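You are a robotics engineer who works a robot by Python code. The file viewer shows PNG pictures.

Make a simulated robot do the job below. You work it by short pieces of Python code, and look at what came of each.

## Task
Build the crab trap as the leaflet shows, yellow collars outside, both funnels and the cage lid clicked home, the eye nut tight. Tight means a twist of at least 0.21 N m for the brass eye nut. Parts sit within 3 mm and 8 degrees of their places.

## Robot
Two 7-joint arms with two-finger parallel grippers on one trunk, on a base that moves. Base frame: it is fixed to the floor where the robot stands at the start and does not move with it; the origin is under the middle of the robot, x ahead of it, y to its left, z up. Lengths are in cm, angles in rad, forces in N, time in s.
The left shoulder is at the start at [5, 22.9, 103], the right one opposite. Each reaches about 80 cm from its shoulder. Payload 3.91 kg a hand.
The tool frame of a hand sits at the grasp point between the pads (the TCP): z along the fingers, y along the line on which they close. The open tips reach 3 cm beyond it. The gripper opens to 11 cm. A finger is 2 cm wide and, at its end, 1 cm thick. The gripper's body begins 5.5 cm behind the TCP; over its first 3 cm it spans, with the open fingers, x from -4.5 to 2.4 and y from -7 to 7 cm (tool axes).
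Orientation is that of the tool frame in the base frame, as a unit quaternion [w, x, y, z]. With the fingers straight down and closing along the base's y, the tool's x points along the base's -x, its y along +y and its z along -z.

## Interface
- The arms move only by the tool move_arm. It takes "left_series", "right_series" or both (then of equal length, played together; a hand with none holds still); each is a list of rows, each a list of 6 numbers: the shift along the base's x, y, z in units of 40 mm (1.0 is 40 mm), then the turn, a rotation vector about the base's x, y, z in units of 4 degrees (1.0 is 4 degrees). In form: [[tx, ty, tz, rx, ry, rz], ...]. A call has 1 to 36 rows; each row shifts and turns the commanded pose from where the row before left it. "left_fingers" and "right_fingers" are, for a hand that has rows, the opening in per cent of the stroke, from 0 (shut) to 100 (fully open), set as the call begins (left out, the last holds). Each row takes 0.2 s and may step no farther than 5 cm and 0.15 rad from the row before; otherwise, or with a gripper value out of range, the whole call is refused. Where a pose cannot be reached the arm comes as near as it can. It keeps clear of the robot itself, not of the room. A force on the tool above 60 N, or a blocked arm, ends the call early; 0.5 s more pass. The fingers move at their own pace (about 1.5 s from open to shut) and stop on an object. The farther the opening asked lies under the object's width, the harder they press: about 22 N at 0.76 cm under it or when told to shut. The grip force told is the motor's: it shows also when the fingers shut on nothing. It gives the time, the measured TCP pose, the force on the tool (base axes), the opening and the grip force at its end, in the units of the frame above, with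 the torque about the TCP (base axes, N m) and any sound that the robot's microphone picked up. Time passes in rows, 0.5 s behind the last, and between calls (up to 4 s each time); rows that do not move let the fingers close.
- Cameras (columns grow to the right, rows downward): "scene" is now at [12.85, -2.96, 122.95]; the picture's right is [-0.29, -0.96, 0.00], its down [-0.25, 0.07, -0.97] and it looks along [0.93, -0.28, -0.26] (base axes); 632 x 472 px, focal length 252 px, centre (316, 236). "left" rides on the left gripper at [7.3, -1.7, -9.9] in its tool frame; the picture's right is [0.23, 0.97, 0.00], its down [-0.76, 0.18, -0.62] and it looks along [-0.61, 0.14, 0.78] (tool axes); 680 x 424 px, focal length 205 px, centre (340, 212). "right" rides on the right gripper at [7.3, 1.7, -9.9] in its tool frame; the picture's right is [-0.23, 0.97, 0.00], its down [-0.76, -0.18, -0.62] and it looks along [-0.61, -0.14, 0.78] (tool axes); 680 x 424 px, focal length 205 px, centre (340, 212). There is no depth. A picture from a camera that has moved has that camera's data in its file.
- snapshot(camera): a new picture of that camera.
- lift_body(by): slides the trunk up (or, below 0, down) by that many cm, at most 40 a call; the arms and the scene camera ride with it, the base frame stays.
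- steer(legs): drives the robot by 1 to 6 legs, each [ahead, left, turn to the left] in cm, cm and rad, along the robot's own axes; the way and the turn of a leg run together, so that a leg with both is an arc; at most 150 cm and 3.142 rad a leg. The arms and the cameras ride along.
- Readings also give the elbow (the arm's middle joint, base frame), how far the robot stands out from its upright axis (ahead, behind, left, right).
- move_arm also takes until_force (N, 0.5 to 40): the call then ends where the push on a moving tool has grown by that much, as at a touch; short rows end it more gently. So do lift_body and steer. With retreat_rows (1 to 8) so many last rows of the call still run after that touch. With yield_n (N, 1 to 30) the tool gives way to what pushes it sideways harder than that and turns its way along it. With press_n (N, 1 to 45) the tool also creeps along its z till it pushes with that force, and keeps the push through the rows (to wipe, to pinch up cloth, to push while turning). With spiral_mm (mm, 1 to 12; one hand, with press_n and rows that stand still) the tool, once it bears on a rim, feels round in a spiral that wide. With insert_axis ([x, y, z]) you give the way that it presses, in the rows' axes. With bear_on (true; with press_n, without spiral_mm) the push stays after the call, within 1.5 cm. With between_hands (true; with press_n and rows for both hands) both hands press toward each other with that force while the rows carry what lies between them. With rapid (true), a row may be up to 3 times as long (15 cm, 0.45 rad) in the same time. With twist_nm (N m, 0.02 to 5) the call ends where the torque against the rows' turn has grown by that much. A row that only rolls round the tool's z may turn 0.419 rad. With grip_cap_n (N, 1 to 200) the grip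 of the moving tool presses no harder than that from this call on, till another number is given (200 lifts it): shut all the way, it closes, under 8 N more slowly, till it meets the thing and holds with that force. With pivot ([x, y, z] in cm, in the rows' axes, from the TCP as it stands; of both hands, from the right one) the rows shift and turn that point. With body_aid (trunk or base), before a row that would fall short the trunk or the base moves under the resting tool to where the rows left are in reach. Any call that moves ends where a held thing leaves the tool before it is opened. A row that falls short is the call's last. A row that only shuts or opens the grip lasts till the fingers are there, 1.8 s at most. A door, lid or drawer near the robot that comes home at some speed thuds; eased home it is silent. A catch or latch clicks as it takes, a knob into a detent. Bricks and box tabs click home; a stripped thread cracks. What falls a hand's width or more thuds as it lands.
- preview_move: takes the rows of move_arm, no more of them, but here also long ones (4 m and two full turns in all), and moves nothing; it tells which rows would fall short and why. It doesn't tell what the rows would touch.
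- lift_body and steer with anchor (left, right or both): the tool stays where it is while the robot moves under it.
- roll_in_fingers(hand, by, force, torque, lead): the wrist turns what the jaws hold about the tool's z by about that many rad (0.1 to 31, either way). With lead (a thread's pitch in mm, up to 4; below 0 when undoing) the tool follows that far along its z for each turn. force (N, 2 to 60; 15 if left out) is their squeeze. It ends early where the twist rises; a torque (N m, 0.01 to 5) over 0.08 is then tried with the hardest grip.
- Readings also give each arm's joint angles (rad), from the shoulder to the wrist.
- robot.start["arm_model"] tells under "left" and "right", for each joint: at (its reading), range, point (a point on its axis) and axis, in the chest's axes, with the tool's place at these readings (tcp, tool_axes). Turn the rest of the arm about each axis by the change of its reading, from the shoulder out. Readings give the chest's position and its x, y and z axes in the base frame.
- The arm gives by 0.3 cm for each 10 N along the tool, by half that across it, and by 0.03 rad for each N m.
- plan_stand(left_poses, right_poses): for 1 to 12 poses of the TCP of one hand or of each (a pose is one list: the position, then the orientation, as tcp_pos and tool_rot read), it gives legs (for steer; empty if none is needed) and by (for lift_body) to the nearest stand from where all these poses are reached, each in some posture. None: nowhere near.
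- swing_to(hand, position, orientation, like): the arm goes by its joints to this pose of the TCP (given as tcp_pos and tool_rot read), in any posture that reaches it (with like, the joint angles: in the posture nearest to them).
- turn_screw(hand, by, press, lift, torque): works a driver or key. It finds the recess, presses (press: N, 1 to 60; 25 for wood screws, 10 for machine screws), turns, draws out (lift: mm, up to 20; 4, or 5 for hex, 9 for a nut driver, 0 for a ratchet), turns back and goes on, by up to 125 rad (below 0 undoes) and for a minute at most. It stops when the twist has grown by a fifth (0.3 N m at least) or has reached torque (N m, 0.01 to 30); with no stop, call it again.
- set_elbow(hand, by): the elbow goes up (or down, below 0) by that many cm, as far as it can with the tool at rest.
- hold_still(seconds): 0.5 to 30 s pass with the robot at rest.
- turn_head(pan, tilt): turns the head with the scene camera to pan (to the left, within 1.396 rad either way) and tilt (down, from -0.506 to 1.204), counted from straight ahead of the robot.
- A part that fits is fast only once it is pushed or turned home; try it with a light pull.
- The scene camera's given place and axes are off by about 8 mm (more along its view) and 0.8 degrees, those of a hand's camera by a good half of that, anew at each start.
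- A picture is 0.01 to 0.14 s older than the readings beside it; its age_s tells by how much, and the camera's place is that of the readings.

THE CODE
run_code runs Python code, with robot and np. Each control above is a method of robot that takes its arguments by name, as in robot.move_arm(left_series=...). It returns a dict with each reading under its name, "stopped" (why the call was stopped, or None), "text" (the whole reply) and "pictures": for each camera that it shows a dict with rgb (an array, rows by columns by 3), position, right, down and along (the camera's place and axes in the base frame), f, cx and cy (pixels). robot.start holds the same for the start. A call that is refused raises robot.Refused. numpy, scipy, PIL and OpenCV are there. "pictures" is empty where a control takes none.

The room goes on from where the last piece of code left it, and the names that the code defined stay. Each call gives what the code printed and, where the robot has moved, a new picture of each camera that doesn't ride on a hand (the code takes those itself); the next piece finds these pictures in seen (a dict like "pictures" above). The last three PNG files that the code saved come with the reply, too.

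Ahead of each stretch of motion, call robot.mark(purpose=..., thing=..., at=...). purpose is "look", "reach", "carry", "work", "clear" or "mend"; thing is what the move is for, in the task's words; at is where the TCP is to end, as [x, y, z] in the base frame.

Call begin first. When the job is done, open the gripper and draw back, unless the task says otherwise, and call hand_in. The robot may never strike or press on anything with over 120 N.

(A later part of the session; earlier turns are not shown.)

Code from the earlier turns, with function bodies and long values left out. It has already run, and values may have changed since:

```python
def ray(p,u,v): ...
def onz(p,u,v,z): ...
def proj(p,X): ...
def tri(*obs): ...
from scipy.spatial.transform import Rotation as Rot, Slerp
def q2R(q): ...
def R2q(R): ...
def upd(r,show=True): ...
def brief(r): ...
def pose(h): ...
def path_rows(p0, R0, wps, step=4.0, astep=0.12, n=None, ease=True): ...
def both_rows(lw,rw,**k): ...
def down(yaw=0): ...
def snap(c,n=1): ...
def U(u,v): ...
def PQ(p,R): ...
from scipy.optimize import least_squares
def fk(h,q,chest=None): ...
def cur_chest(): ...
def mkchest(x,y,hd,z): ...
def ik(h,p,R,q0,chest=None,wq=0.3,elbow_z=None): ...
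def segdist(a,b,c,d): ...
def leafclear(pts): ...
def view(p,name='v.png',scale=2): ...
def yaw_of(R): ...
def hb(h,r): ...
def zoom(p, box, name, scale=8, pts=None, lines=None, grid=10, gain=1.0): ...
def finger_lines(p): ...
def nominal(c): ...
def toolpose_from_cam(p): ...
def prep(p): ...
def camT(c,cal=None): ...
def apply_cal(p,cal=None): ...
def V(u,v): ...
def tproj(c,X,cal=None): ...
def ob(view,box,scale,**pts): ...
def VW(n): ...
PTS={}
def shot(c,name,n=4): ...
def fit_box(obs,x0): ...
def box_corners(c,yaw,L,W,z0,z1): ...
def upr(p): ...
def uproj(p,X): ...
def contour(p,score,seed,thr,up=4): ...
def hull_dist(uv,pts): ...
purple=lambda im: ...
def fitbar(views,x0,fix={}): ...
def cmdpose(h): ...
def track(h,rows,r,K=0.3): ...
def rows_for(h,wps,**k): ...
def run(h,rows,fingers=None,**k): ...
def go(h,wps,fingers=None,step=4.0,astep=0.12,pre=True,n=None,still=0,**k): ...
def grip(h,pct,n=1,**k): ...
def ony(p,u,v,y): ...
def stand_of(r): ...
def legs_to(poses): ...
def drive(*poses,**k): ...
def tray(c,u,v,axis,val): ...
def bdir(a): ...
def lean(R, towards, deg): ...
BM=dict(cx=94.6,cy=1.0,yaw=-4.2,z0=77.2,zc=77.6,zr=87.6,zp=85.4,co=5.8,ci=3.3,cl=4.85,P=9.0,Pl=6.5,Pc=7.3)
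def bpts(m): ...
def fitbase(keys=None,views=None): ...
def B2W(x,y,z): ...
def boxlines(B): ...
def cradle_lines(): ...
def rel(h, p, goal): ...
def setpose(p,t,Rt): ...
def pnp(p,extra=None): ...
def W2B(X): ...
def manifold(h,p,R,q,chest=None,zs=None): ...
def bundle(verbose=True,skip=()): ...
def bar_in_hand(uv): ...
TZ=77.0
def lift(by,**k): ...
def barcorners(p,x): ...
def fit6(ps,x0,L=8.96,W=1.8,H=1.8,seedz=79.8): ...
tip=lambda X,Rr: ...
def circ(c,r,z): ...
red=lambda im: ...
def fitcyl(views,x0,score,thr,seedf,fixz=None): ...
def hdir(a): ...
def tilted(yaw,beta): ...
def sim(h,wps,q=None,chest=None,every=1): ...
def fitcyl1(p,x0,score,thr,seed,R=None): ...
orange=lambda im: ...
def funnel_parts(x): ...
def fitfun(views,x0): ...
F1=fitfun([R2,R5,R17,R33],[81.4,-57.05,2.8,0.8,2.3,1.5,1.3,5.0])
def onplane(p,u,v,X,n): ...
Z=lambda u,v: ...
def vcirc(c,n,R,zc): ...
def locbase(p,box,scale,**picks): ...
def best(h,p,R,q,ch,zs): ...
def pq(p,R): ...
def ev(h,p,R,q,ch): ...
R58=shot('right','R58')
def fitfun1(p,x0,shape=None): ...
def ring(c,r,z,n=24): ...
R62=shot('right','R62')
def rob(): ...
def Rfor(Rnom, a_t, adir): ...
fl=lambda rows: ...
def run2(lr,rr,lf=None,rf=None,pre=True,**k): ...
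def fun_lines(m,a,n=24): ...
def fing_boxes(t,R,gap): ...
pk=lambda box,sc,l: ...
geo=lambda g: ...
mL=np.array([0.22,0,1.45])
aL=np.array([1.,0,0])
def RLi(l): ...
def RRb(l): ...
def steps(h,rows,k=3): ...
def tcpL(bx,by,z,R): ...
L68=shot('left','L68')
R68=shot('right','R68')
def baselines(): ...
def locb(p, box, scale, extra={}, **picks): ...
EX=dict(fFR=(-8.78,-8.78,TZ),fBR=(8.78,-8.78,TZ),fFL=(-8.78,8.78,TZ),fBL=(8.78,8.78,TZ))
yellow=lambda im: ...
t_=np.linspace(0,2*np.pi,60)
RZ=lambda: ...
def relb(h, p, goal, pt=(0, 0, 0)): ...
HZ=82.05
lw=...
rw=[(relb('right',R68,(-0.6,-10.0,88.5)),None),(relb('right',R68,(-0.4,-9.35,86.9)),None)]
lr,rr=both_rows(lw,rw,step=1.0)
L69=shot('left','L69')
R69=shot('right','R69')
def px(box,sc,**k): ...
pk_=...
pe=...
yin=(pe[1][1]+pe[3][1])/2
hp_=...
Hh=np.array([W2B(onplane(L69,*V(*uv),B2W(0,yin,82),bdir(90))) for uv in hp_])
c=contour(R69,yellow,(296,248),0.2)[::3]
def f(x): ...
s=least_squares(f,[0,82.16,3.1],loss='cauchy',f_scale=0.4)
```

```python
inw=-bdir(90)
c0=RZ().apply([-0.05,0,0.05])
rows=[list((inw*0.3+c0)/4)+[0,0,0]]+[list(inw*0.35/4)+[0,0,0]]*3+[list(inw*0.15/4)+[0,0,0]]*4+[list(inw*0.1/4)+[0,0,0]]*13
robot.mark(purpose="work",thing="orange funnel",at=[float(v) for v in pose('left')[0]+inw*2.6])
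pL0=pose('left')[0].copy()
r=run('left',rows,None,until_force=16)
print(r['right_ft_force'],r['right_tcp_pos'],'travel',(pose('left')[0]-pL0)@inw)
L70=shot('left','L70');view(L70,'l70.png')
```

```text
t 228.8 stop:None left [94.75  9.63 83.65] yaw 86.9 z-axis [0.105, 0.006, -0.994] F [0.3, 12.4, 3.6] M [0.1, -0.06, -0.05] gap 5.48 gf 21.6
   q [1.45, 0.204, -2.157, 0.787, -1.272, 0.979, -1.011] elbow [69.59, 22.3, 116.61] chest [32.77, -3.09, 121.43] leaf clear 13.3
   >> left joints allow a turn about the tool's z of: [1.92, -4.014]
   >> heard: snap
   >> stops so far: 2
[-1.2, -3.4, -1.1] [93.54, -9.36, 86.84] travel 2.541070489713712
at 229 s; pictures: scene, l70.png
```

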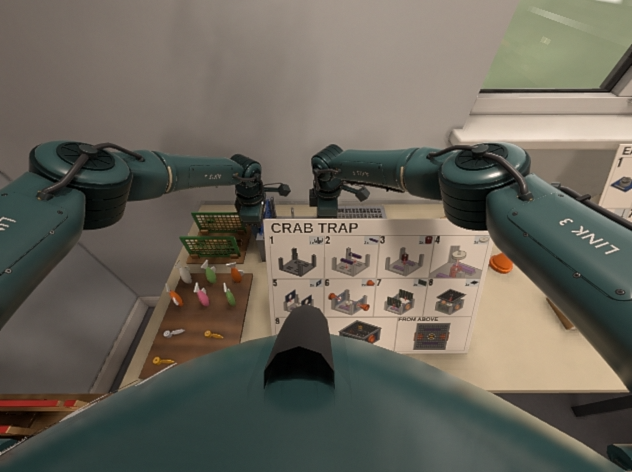

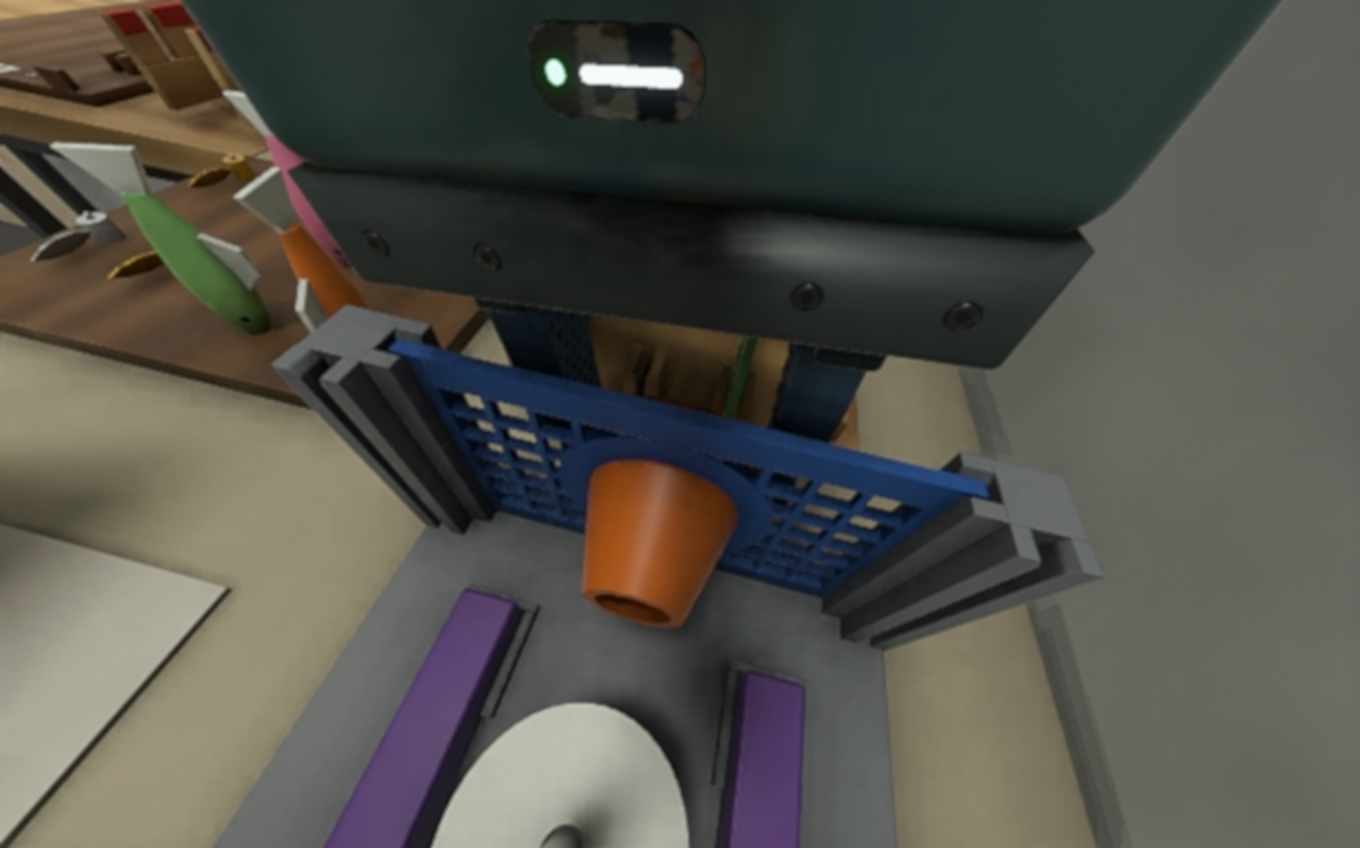

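```python
robot.mark(purpose="work",thing="orange funnel",at=[float(v) for v in pose('left')[0]-inw*0.4])
rows=[list((-inw*0.13+[0,0,0.02])/4)+[0,0,0]]*5+[[0]*6]*2
r=run('left',rows,None)
print(r['right_ft_force'],'travel',(pose('left')[0]-pL0)@inw)
L71=shot('left','L71');view(L71,'l71.png')
```

```text
t 230.3 stop:None left [94.77  9.6  83.81] yaw 86.7 z-axis [0.104, -0.003, -0.995] F [1.5, 1.6, -0.4] M [0.09, -0.07, 0.01] gap 5.48 gf 21.7
   q [1.452, 0.215, -2.155, 0.799, -1.269, 0.972, -1.012] elbow [69.55, 22.52, 116.82] chest [32.79, -3.23, 121.44] leaf clear 13.5
   >> left joints allow a turn about the tool's z of: [1.92, -4.014]
   >> stops so far: 2
[-0.9, -2.0, 1.0] travel 2.5698106448949978
at 230 s; pictures: scene, l71.png
```

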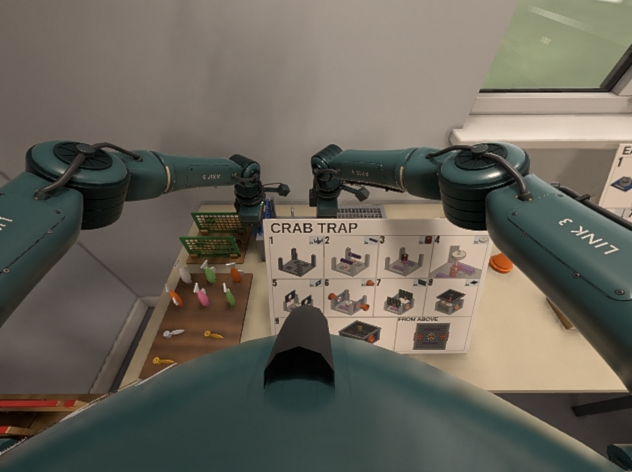

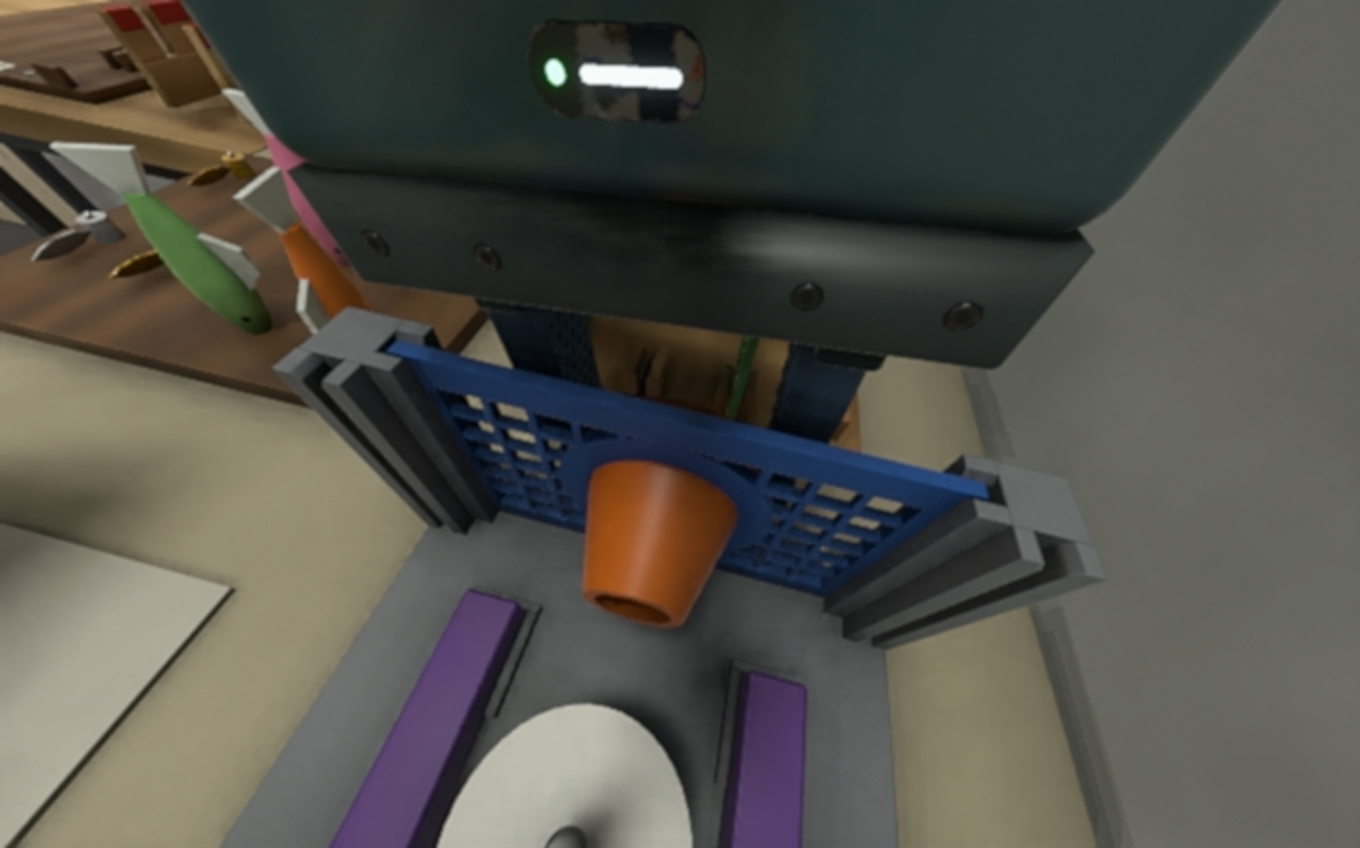

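```python
rows=[list((-inw*0.13)/4)+[0,0,0]]*4+[[0]*6]*2
r=run('left',rows,None)
print(r['right_ft_force'],'travel',(pose('left')[0]-pL0)@inw)
L72=shot('left','L72');view(L72,'l72.png')
```

```text
t 231.6 stop:None left [94.75  9.78 83.7 ] yaw 86.8 z-axis [0.103, -0.01, -0.995] F [1.3, -3.4, 0.2] M [0.0, -0.07, 0.05] gap 5.48 gf 22.2
   q [1.45, 0.222, -2.15, 0.805, -1.267, 0.969, -1.019] elbow [69.57, 22.86, 116.7] chest [32.79, -3.28, 121.44] leaf clear 13.5
   >> left joints allow a turn about the tool's z of: [1.92, -4.014]
   >> stops so far: 2
[-0.5, -1.7, -0.1] travel 2.3913431348984533
at 232 s; pictures: scene, l72.png
```

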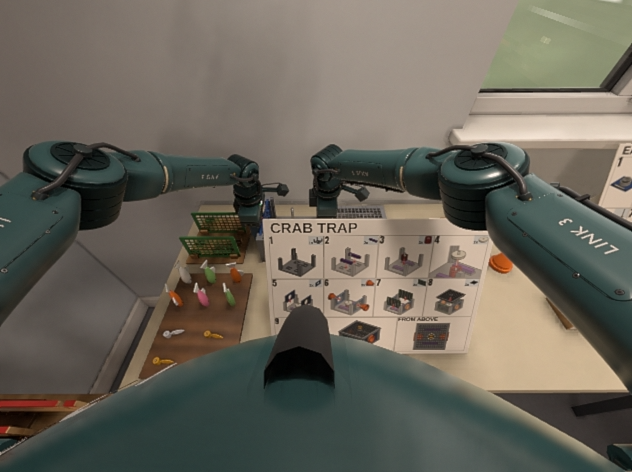

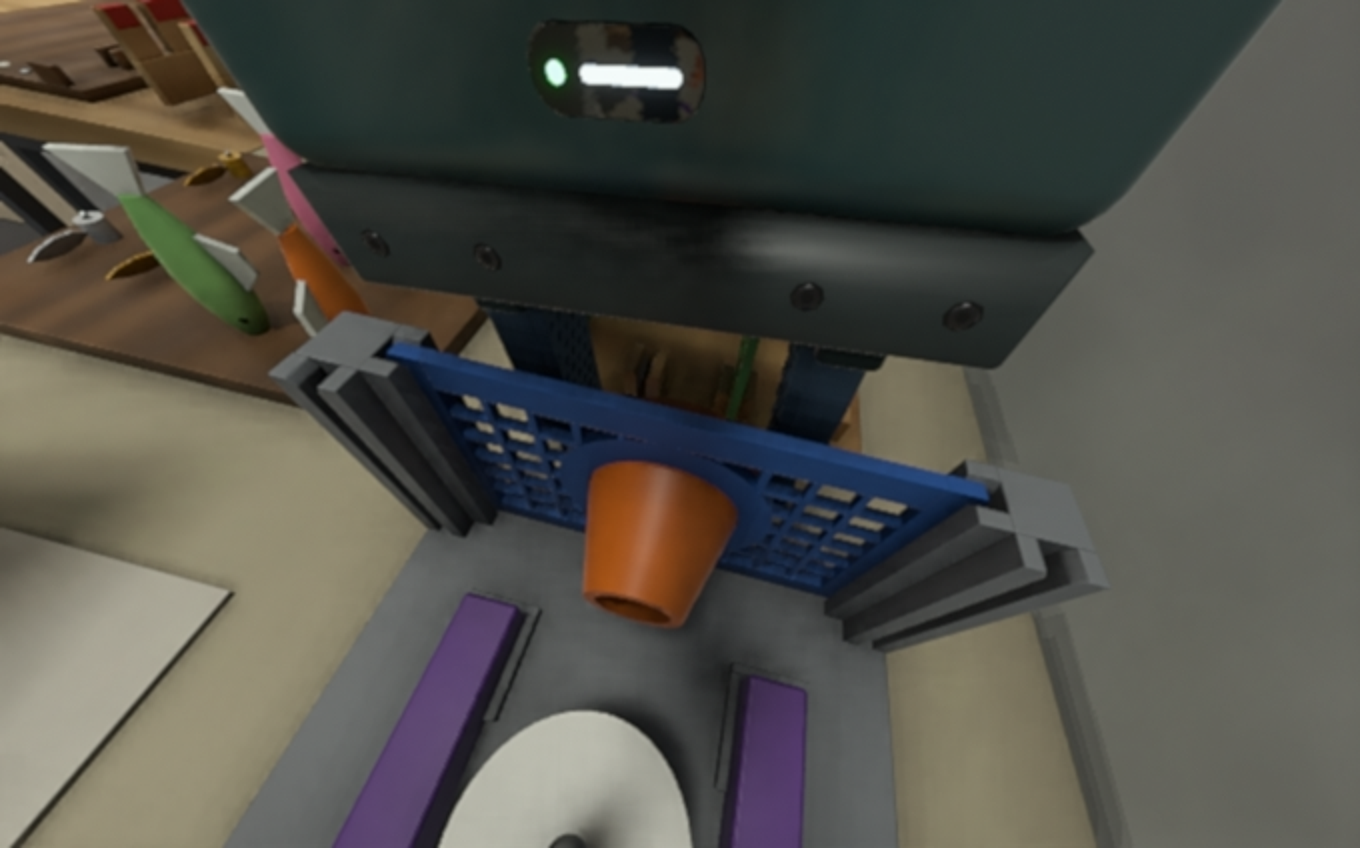

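```python
print(tri((R58,*U(381,677)),(R62,*U(322,621))),tri((R58,*U(343,666)),(R62,*U(277,593))))
print({k:PTS[k] for k in['fof','fofb','fgf','fgfb']})
fa=fitfun1(R62,F1)
F1m=np.array([81.5,-57.15,TZ])
p0,R0_=pose('right')
for yw in(-350,):
    Rg=tilted(yw,-8)
    G=F1m+[0,0,0.3]-Rg.apply([0,0,3.0]);print(Rg.apply([0,0,1]))
    rw=[(p0+[0,-0.5,6],None),([88,-22,108],down(-290)),([81,-48,109],down(-335)),(G-Rg.apply([0,0,20]),Rg),(G,Rg)]
    rows=rows_for('right',rw);print(len(rows));sim('right',steps('right',rows,2))
    print(robot.preview_move(right_series=fl(rows))['text'])
```

```text
(array([ 72.03, -63.96,  88.87]), [array([ 0.7, -0.4]), array([-0.8,  0.4])]) (array([ 71.92, -63.86,  92.18]), [array([ 0.9, -0.6]), array([-1.1,  0.4])])
{'fof': array([ 88.68, -55.39,  88.25]), 'fofb': array([ 88.23, -58.76,  89.81]), 'fgf': array([ 89.15, -45.59,  88.47]), 'fgfb': array([ 89.21, -42.45,  89.56])}
[ 81.4  -57.07   2.59] med 0.35
[ 0.14  0.02 -0.99]
24
  sim [93.6 -9.9 91.8] err 0.00 0.0 [ 1.54  0.02 -1.99  0.82 -1.44  1.13  2.4 ] elbow [ 67.44 -26.92 119.61] wrist [ 90.34  -9.69 110.52] clear 11.7
  sim [ 91.8 -14.   97.8] err 0.00 0.0 [ 1.68  0.18 -1.96  1.04 -1.38  1.23  2.5 ] elbow [ 66.89 -32.03 123.96] wrist [ 89.61 -13.74 116.67] clear 16.2
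  sim [ 89.7 -18.6 103.6] err 0.00 0.0 [ 1.8   0.33 -1.94  1.18 -1.3   1.36  2.56] elbow [ 65.22 -36.47 127.41] wrist [ 88.76 -18.41 122.58] clear 18.9
  sim [ 87.6 -23.8 108.1] err 0.00 0.0 [ 1.89  0.48 -1.93  1.26 -1.24  1.46  2.63] elbow [ 62.83 -40.57 129.71] wrist [ 87.62 -23.76 127.1 ] clear 21.7
  sim [ 85.6 -31.2 108.4] err 0.00 0.0 [ 1.94  0.67 -1.98  1.37 -1.25  1.47  2.76] elbow [ 59.37 -45.59 129.91] wrist [ 85.63 -31.16 127.4 ] clear 21.1
  sim [ 83.6 -38.6 108.7] err 0.00 0.0 [ 1.99  0.84 -2.02  1.4  -1.28  1.49  2.85] elbow [ 55.67 -49.44 129.57] wrist [ 83.64 -38.57 127.7 ] clear 20.6
  sim [ 81.6 -46.  108.9] err 0.00 0.0 [ 2.02  0.98 -2.06  1.38 -1.31  1.52  2.91] elbow [ 52.23 -52.14 128.84] wrist [ 81.64 -45.98 127.9 ] clear 21.5
  sim [ 80.  -52.1 105.4] err 0.00 0.0 [ 1.99  1.11 -2.09  1.36 -1.36  1.42  2.94] elbow [ 49.09 -54.3  126.76] wrist [ 79.   -52.35 124.37] clear 21.3
  sim [ 78.5 -57.6 100.3] err 0.00 0.0 [ 1.91  1.22 -2.12  1.32 -1.37  1.25  2.94] elbow [ 46.52 -55.66 124.49] wrist [ 76.01 -58.05 119.13] clear 22.3
  sim [ 79.4 -57.7  92.8] err 0.00 0.0 [ 1.72  1.15 -2.14  1.22 -1.32  1.05  2.91] elbow [ 48.99 -54.83 122.44] wrist [ 76.84 -58.15 111.62] clear 20.3
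  sim [ 80.4 -57.5  85.2] err 0.00 0.0 [ 1.49  1.03 -2.11  1.04 -1.22  0.9   2.83] elbow [ 52.24 -53.07 119.01] wrist [ 77.84 -57.95 104.02] clear 19.2
  sim [ 81.1 -57.4  80.3] err 0.00 0.0 [ 1.33  0.92 -2.07  0.86 -1.13  0.84  2.73] elbow [ 54.36 -51.14 115.69] wrist [ 78.54 -57.85  99.12] clear 18.0
every row is in reach
at 232 s; pictures: scene
```

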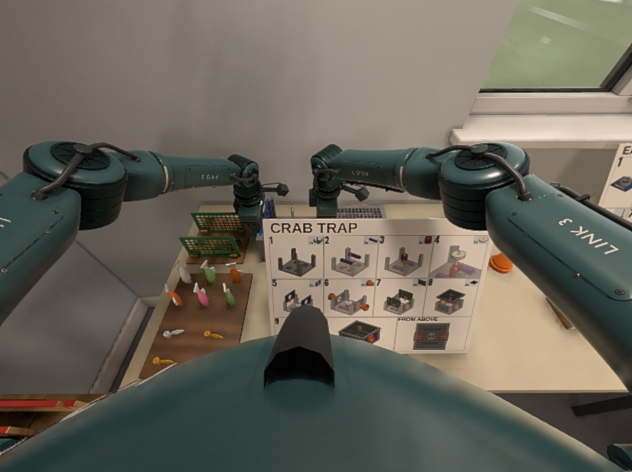

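```python
O,RH=rob()
Mh=O+RH.apply([40,0,121]);adir=RH.apply([0,-1,0])
RLv=RH*Rot.from_euler('x',-90,degrees=True)*down(180)
print(RLv.apply([0,0,1]),RLv.apply([1,0,0]))
pLv=Mh-adir*(3-1.5)      # tips 1.5 cm past the mouth
pl0=cmdpose('left')[0]
lw=[(pl0+[0,0.3,8],None),([90,13,104],down(110)),([81,14,116],RH*Rot.from_euler('x',-45,degrees=True)*down(150)),(pLv-adir*6,RLv)]
Rg=tilted(-347,-8);G=F1m+[0,0,0.3]-Rg.apply([0,0,3.0])
p0=cmdpose('right')[0]
rw=[(p0+[0,-0.7,6],None),([88,-22,108],down(-290)),([81,-48,109],down(-332)),(G-Rg.apply([0,0,20]),Rg),(G-Rg.apply([0,0,7.5]),Rg)]
lr,rr=both_rows(lw,rw);print(len(lr))
sim('left',steps('left',lr,2))
print(robot.preview_move(left_series=fl(lr),right_series=fl(rr))['text'])
```

```text
[-0.06 -1.   -0.  ] [ 1.   -0.06  0.  ]
24
  sim [94.8 10.  88.7] err 0.00 0.0 [ 1.57  0.29 -2.15  0.94 -1.27  1.02 -0.97] elbow [ 69.71  24.62 120.26] wrist [ 92.84  10.19 107.6 ] clear 15.9
  sim [93.2 11.  95.8] err 0.00 0.0 [ 1.74  0.37 -2.15  1.12 -1.23  1.13 -0.79] elbow [ 68.89  27.33 125.25] wrist [ 91.88  11.05 114.75] clear 17.9
  sim [ 90.5  12.4 102.6] err 0.00 0.0 [ 1.9   0.46 -2.15  1.26 -1.15  1.26 -0.56] elbow [ 67.15  29.91 129.63] wrist [ 90.25  12.42 121.6 ] clear 20.2
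  sim [ 88.3  12.9 106.2] err 0.00 0.0 [ 1.96  0.57 -2.11  1.34 -1.03  1.3  -0.45] elbow [ 65.38  33.01 130.78] wrist [ 89.13  15.51 125.  ] clear 22.6
  sim [ 86.3  13.2 109. ] err 0.00 0.0 [ 1.99  0.69 -2.06  1.41 -0.91  1.29 -0.36] elbow [ 63.39  36.27 130.8 ] wrist [ 87.79  19.12 126.99] clear 24.8
  sim [ 84.2  13.4 111.7] err 0.00 0.0 [ 2.02  0.82 -2.02  1.5  -0.79  1.26 -0.26] elbow [ 61.04  39.39 130.42] wrist [ 85.82  22.5  128.3 ] clear 26.8
  sim [ 82.1  13.6 114.5] err 0.00 0.0 [ 2.05  0.95 -1.99  1.6  -0.68  1.2  -0.15] elbow [ 58.32  42.27 129.7 ] wrist [ 83.31  25.57 129.21] clear 28.6
  sim [ 80.1  12.5 116.6] err 0.00 0.0 [ 2.04  1.03 -1.96  1.69 -0.56  1.13 -0.06] elbow [ 56.51  43.99 128.68] wrist [ 81.27  26.94 128.9 ] clear 28.9
  sim [ 78.1   9.5 117.8] err 0.00 0.0 [ 1.98  1.06 -1.93  1.77 -0.39  1.02 -0.01] elbow [ 56.24  44.48 127.53] wrist [ 79.92  25.97 127.09] clear 27.0
  sim [ 76.2   6.5 119. ] err 0.00 0.0 [ 1.91  1.09 -1.88  1.87 -0.22  0.89  0.  ] elbow [ 56.12  44.85 126.2 ] wrist [ 78.16  24.45 124.92] clear 24.8
  sim [ 74.2   3.5 120.3] err 0.00 0.0 [ 1.8   1.1  -1.81  1.98 -0.03  0.73 -0.04] elbow [ 56.22  45.03 124.57] wrist [ 75.78  22.29 122.64] clear 22.4
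  sim [ 73.    1.5 121. ] err 0.00 0.0 [ 1.69  1.09 -1.73  2.06  0.13  0.61 -0.12] elbow [ 56.64  44.89 123.05] wrist [ 74.07  20.47 121.01] clear 20.7
every row is in reach
at 232 s; pictures: scene
```

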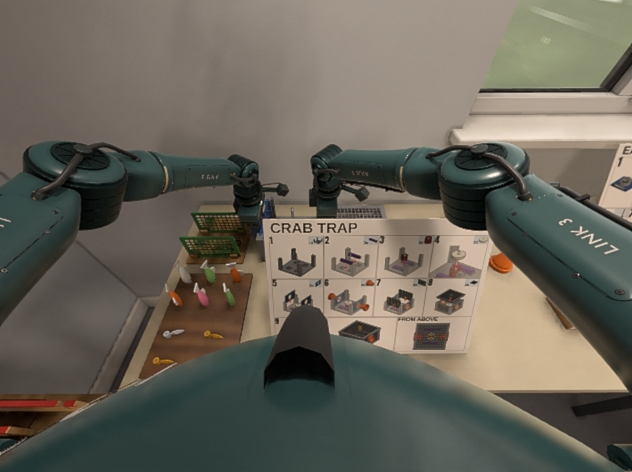

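```python
robot.mark(purpose="clear",thing="orange funnel",at=[float(v) for v in pl0+[0,0.3,8]])
r=run('left',[[0]*6]*2,68)
robot.mark(purpose="reach",thing="orange funnel",at=[float(v) for v in rw[-1][0]])
r=run2(lr,rr,rf=68)
R73=shot('right','R73');view(R73,'r73.png')
```

```text
t 233.0 stop:None left [94.82  9.97 83.63] yaw 86.8 z-axis [0.103, -0.007, -0.995] F [-0.2, -0.9, 0.1] M [0.0, -0.03, -0.03] gap 7.47 gf 0.1
   q [1.45, 0.222, -2.15, 0.803, -1.269, 0.97, -1.018] elbow [69.39, 22.85, 116.82] chest [32.78, -3.24, 121.44] leaf clear 13.6
   >> left joints allow a turn about the tool's z of: [1.92, -4.014]
   >> stops so far: 2
t 238.3 stop:None left [ 73.17   1.9  120.97] yaw 156.6 z-axis [-0.057, -0.998, -0.007] F [1.1, -0.2, 0.5] M [0.04, 0.03, 0.06] gap 7.47 gf 0.1
   q [1.674, 1.096, -1.7, 2.054, 0.091, 0.616, -0.089] elbow [56.46, 45.11, 122.73] chest [32.78, -3.2, 121.45] leaf clear 21.0
   >> left joints allow a turn about the tool's z of: [3.84, -3.665]
   >> right joints allow a turn about the tool's z of: [0.175, -5.76]
   >> stops so far: 2
t 238.3 stop:None right [ 79.98 -57.47  87.73] yaw 12.9 z-axis [0.131, 0.031, -0.991] F [-0.2, 0.1, 0.5] M [0.02, -0.02, 0.0] gap 7.49 gf 0.2
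   q [1.559, 1.086, -2.103, 1.115, -1.264, 0.956, 2.8] elbow [51.13, -53.76, 120.16] chest [32.78, -3.2, 121.45] leaf clear 20.1
   >> left joints allow a turn about the tool's z of: [3.84, -3.665]
   >> right joints allow a turn about the tool's z of: [0.175, -5.76]
   >> stops so far: 2
at 238 s; pictures: scene, r73.png
```

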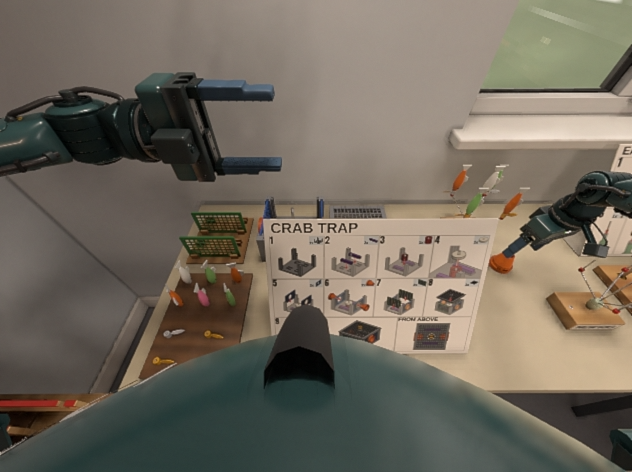

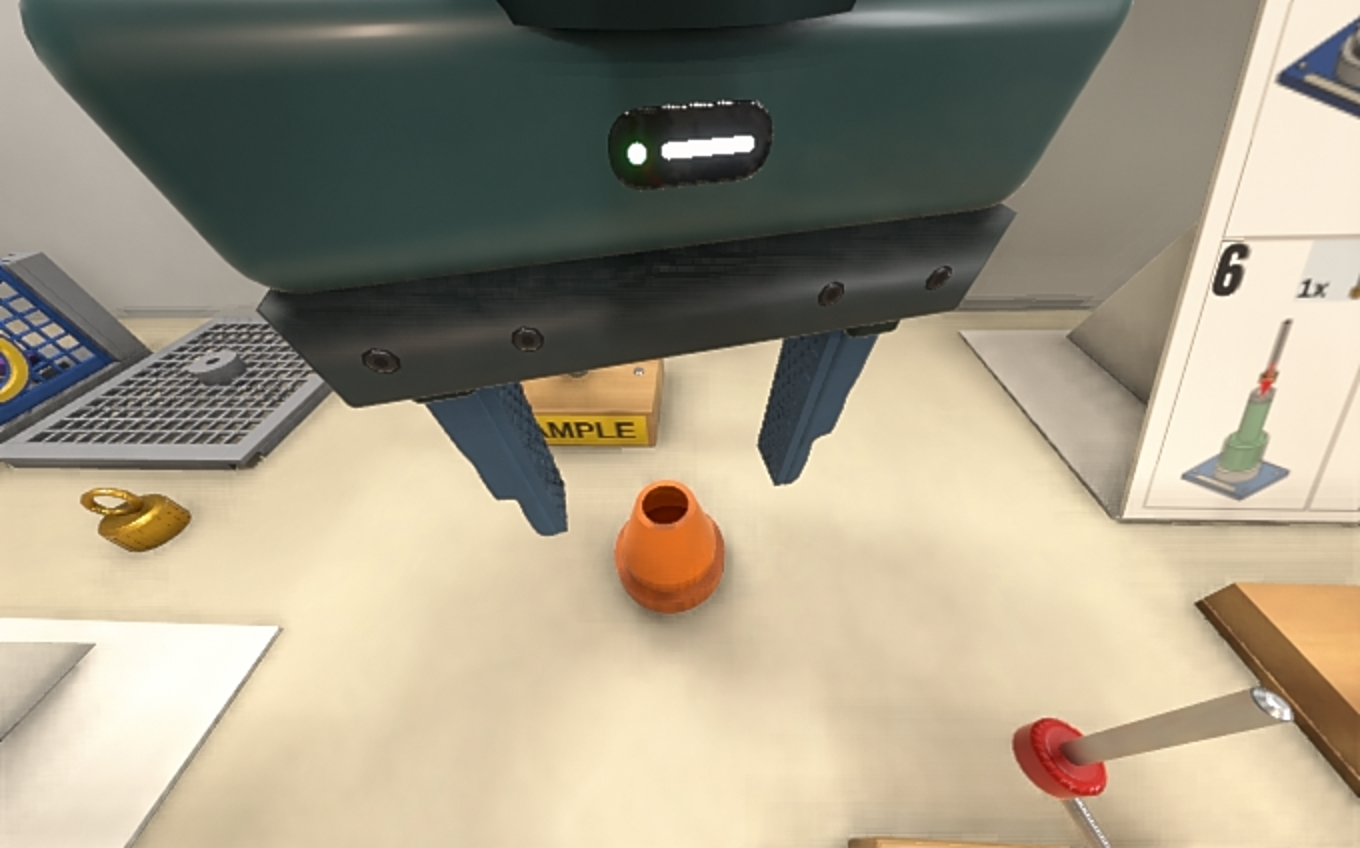

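```python
def fitF(p,x0,seed):
    c=contour(p,orange,seed,0.36)[::3]
    def f(x): return np.min([hull_dist(uproj(p,B),c) for B in funnel_parts(np.r_[x[:3],1.15,2.3,1.9,x[3:5]])],0)
    s=least_squares(f,[x0[0],x0[1],2.72,1.28,5],loss='cauchy',f_scale=0.4);print(s.x,np.median(abs(s.fun)));return s.x
x=fitF(R73,F1m,(335,280))
print('spike in tool',R73['R'].inv().apply(np.array([71.92,-63.86,92.18])-R73['tcp']), 'px',uproj(R73,np.array([71.92,-63.86,92.18]))*2)
if abs(x[2]-2.72)<0.15 and np.hypot(*(x[:2]-F1m[:2]))<0.6:
    Fm=np.r_[x[:2],TZ];G=Fm+[0,0,0.25]-Rg.apply([0,0,3.0])
    robot.mark(purpose="reach",thing="orange funnel",at=[float(v) for v in G])
    g=rel('right',R73,G)
    r=go('right',[(g-Rg.apply([0,0,3]),Rg),(g,Rg)],step=1.5,until_force=5)
    R74=shot('right','R74')
    x=fitF(R74,Fm,(335,245));print('mouth in tool',R74['R'].inv().apply(np.r_[x[:2],TZ]-R74['tcp']))
    view(R74,'r74.png')
```

```text
[ 81.47 -56.95   2.73   1.27   5.04] 0.11359135721968983
spike in tool [ 8.56 -4.53 -5.52] px [1272.99  690.38]
t 241.8 stop:None right [ 81.15 -57.18  80.12] yaw 12.9 z-axis [0.135, 0.031, -0.99] F [-0.7, -1.6, 2.4] M [0.1, 0.04, 0.03] gap 7.49 gf 0.1
   q [1.311, 0.92, -2.039, 0.846, -1.133, 0.845, 2.667] elbow [54.61, -50.64, 114.93] chest [32.76, -3.2, 121.46] leaf clear 18.1
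   >> right joints allow a turn about the tool's z of: [0.349, -5.585]
   >> stops so far: 2
[ 81.39 -57.23   2.7    1.21   5.01] 0.2628256875805164
mouth in tool [0.24 0.11 3.08]
at 242 s; pictures: scene, r74.png
```

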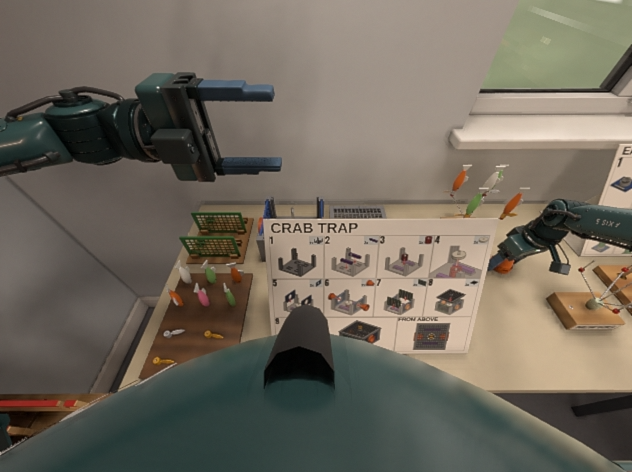

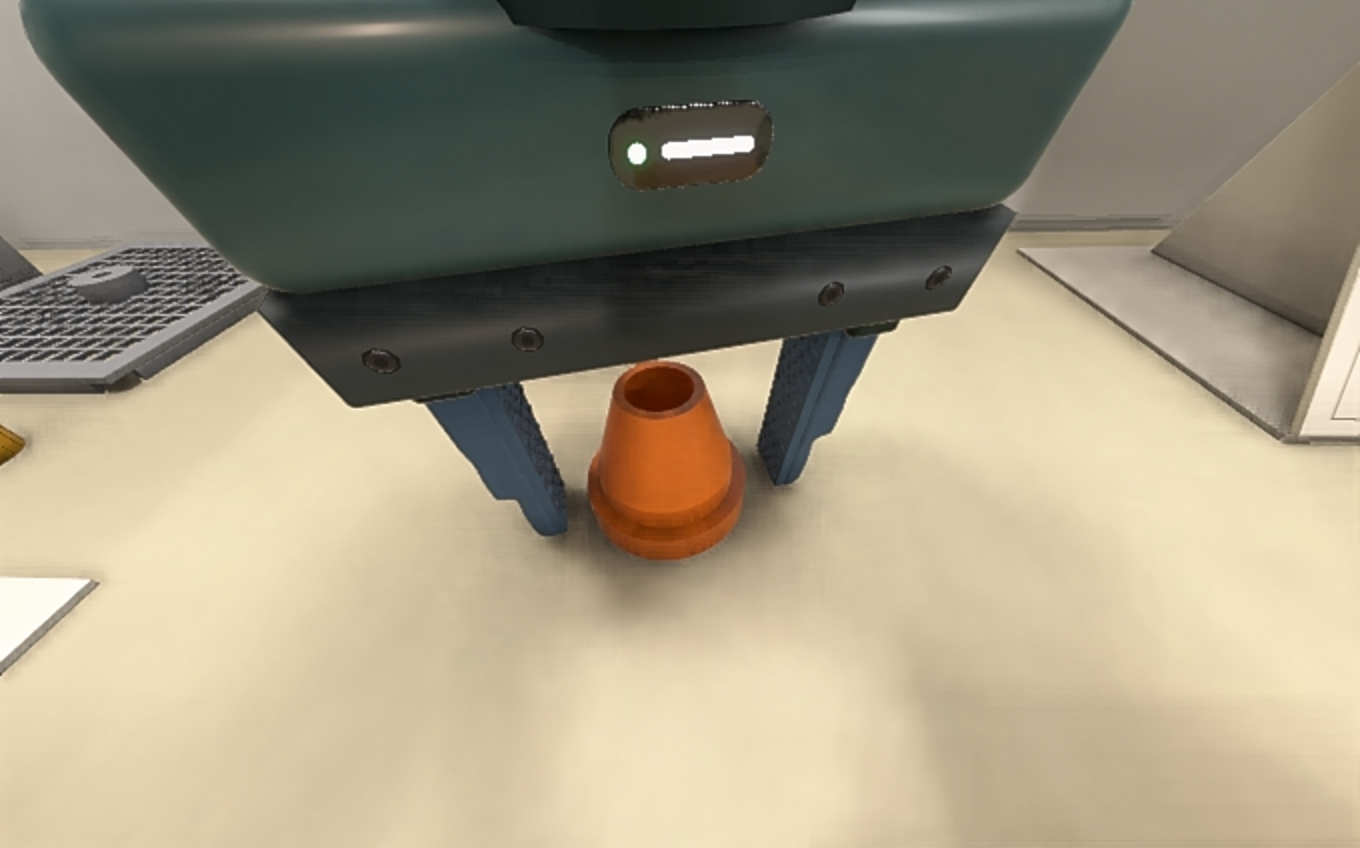

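```python
robot.mark(purpose="reach",thing="orange funnel",at=[float(v) for v in G])
r=run('right',[[0,0,0.15/4,0,0,0]]+[[0]*6]*4,0)
R75=shot('right','R75')
x=fitF(R75,Fm,(335,245))
m_t=R75['R'].inv().apply(np.r_[x[:2],TZ]-R75['tcp']);a_t=R75['R'].inv().apply([0,0,1]);print(m_t,a_t)
tL,RLc=pose('left');adir=RLc.apply([0,0,1])
Mh=tL+adir*1.5
xL=RLc.apply([1,0,0]);yL=RLc.apply([0,1,0])
RRh=Rfor(RH*Rot.from_euler('x',90,degrees=True)*down(-270),a_t,adir)
pR=Mh-RRh.apply(m_t)
p0,R0_=cmdpose('right')
rw=[(p0-R0_.apply([0,0,18]),None),([76,-52,112],lean(down(-320),hdir(-90),15)),([74,-32,121],RH*Rot.from_euler('x',60,degrees=True)*down(-285)),(pR+adir*7,RRh),(pR,RRh)]
rr=rows_for('right',rw);print(len(rr));sim('right',steps('right',rr,2))
print(robot.preview_move(right_series=fl(rr))['text'])
```

```text
t 242.9 stop:None right [ 81.16 -57.16  80.12] yaw 12.9 z-axis [0.133, 0.029, -0.991] F [0.5, -0.3, -0.7] M [0.0, 0.0, 0.02] gap 5.36 gf 22.0
   q [1.312, 0.92, -2.04, 0.852, -1.136, 0.845, 2.67] elbow [54.49, -51.03, 115.2] chest [32.79, -3.22, 121.45] leaf clear 18.0
   >> right joints allow a turn about the tool's z of: [0.349, -5.585]
   >> stops so far: 2
[ 81.41 -57.3    2.7    1.23   4.98] 0.17950319251281144
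[0.26 0.02 3.08] [-0.14 -0.   -0.99]
27
  sim [ 80.5 -57.3  85.1] err 0.00 0.0 [ 1.47  1.03 -2.07  1.04 -1.24  0.91  2.77] elbow [ 52.21 -52.99 118.65] wrist [ 77.97 -57.86 103.92] clear 19.1
  sim [ 79.5 -57.5  92.7] err 0.00 0.0 [ 1.67  1.16 -2.06  1.21 -1.34  1.07  2.85] elbow [ 48.92 -54.82 121.86] wrist [ 76.97 -58.06 111.52] clear 20.2
  sim [ 78.4 -56.9  99.8] err 0.00 0.0 [ 1.83  1.23 -2.02  1.31 -1.37  1.27  2.82] elbow [ 46.54 -55.67 123.64] wrist [ 76.08 -58.1  118.62] clear 21.9
  sim [ 77.2 -54.4 105.9] err 0.00 0.0 [ 1.93  1.25 -1.96  1.33 -1.28  1.48  2.64] elbow [ 45.86 -55.78 124.84] wrist [ 75.87 -57.59 124.58] clear 24.2
  sim [ 76.  -51.9 112. ] err 0.00 0.0 [ 2.02  1.22 -1.9   1.32 -1.18  1.69  2.49] elbow [ 46.23 -55.46 126.25] wrist [ 75.98 -56.86 130.34] clear 27.4
  sim [ 75.5 -47.1 114.1] err 0.00 0.0 [ 2.02  1.27 -1.84  1.42 -1.02  1.64  2.46] elbow [ 44.9  -55.95 125.77] wrist [ 74.46 -55.32 131.2 ] clear 26.9
  sim [ 75.  -42.3 116.3] err 0.00 0.0 [ 2.01  1.3  -1.8   1.52 -0.86  1.56  2.41] elbow [ 44.12 -56.22 125.34] wrist [ 73.43 -53.57 131.51] clear 26.3
  sim [ 74.5 -37.4 118.5] err 0.00 0.0 [ 1.98  1.31 -1.76  1.6  -0.68  1.46  2.33] elbow [ 43.93 -56.31 125.01] wrist [ 72.91 -51.37 131.28] clear 25.5
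  sim [ 74.  -32.6 120.7] err 0.00 0.0 [ 1.93  1.3  -1.72  1.68 -0.51  1.35  2.22] elbow [ 44.39 -56.22 124.76] wrist [ 72.92 -48.77 130.63] clear 24.7
  sim [ 73.6 -25.7 120.8] err 0.00 0.0 [ 1.82  1.28 -1.69  1.84 -0.35  1.07  2.07] elbow [ 45.06 -56.12 123.89] wrist [ 72.2  -43.57 127.11] clear 21.6
  sim [ 73.1 -18.6 120.7] err 0.00 0.0 [ 1.65  1.21 -1.62  1.98 -0.15  0.79  1.82] elbow [ 47.5  -55.39 122.41] wrist [ 71.58 -37.4  123.03] clear 18.8
  sim [ 72.6 -11.4 120.6] err 0.00 0.0 [ 1.37  1.05 -1.43  2.04  0.04  0.58  1.49] elbow [ 51.86 -53.16 118.37] wrist [ 71.36 -30.28 118.85] clear 15.5
  sim [ 72.8  -4.4 120.6] err 0.00 0.0 [ 1.31  0.83 -1.38  2.03  0.04  0.4   1.41] elbow [ 56.78 -49.22 116.05] wrist [ 71.68 -23.17 117.89] clear 14.5
  sim [ 72.9  -2.7 120.7] err 0.00 0.0 [ 1.32  0.78 -1.39  2.02  0.04  0.36  1.41] elbow [ 57.95 -48.09 115.92] wrist [ 71.78 -21.47 117.99] clear 14.6
every row is in reach
at 243 s; pictures: scene
```

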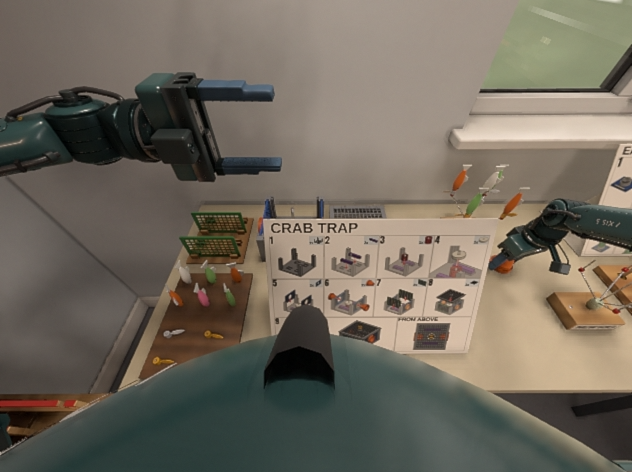

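```python
robot.mark(purpose="carry",thing="orange funnel",at=[float(v) for v in pR])
rw=[(p0-R0_.apply([0,0,18]),None),([76,-52,112],lean(down(-320),hdir(-90),15)),([74,-32,121],RH*Rot.from_euler('x',60,degrees=True)*down(-285)),(pR+adir*8,RRh),(pR+adir*4,RRh)]
rr=path_rows(p0,R0_,rw,n=26)
rr[-1]=list(np.array(rr[-1])+np.r_[-adir*0.0,0,0,0])
rr+= [list(-adir*d_/4)+[0,0,0] for d_ in(1.5,1.3,0.8,0.4)]
print(max(np.linalg.norm(w[:3])*4 for w in rr),max(np.radians(np.linalg.norm(w[3:])*4) for w in rr))
r=run('right',rr)
R76=shot('right','R76');L76=shot('left','L76');S76=shot('scene','S76')
Mw=R76['tcp']+R76['R'].apply(m_t);aw=R76['R'].apply(a_t)
print(L76['R'].inv().apply(Mw-L76['tcp']),L76['R'].inv().apply(aw))
LN=fun_lines(Mw,aw)
zoom(L76,(250,140,430,320),'z.png',5,lines=LN,gain=1.3)
view(R76,'r76.png')
zoom(S76,(200,60,360,200),'z3.png',6,gain=1.3)
```

```text
3.873623901801544 0.11620871705404623
t 249.2 stop:None right [ 73.11  -2.73 120.6 ] yaw 86.7 z-axis [0.058, 0.988, 0.144] F [0.1, 0.0, 0.0] M [-0.01, 0.02, 0.01] gap 5.36 gf 22.3
   q [1.384, 0.791, -1.466, 2.016, 0.201, 0.367, 1.274] elbow [58.51, -48.38, 117.62] chest [32.79, -3.14, 121.31] leaf clear 14.5
   >> right joints allow a turn about the tool's z of: [2.443, -5.411]
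   >> stops so far: 2
[ 0.44 -0.14  1.61] [-0.01  0.    1.  ]
at 249 s; pictures: scene, z.png, r76.png, z3.png
```

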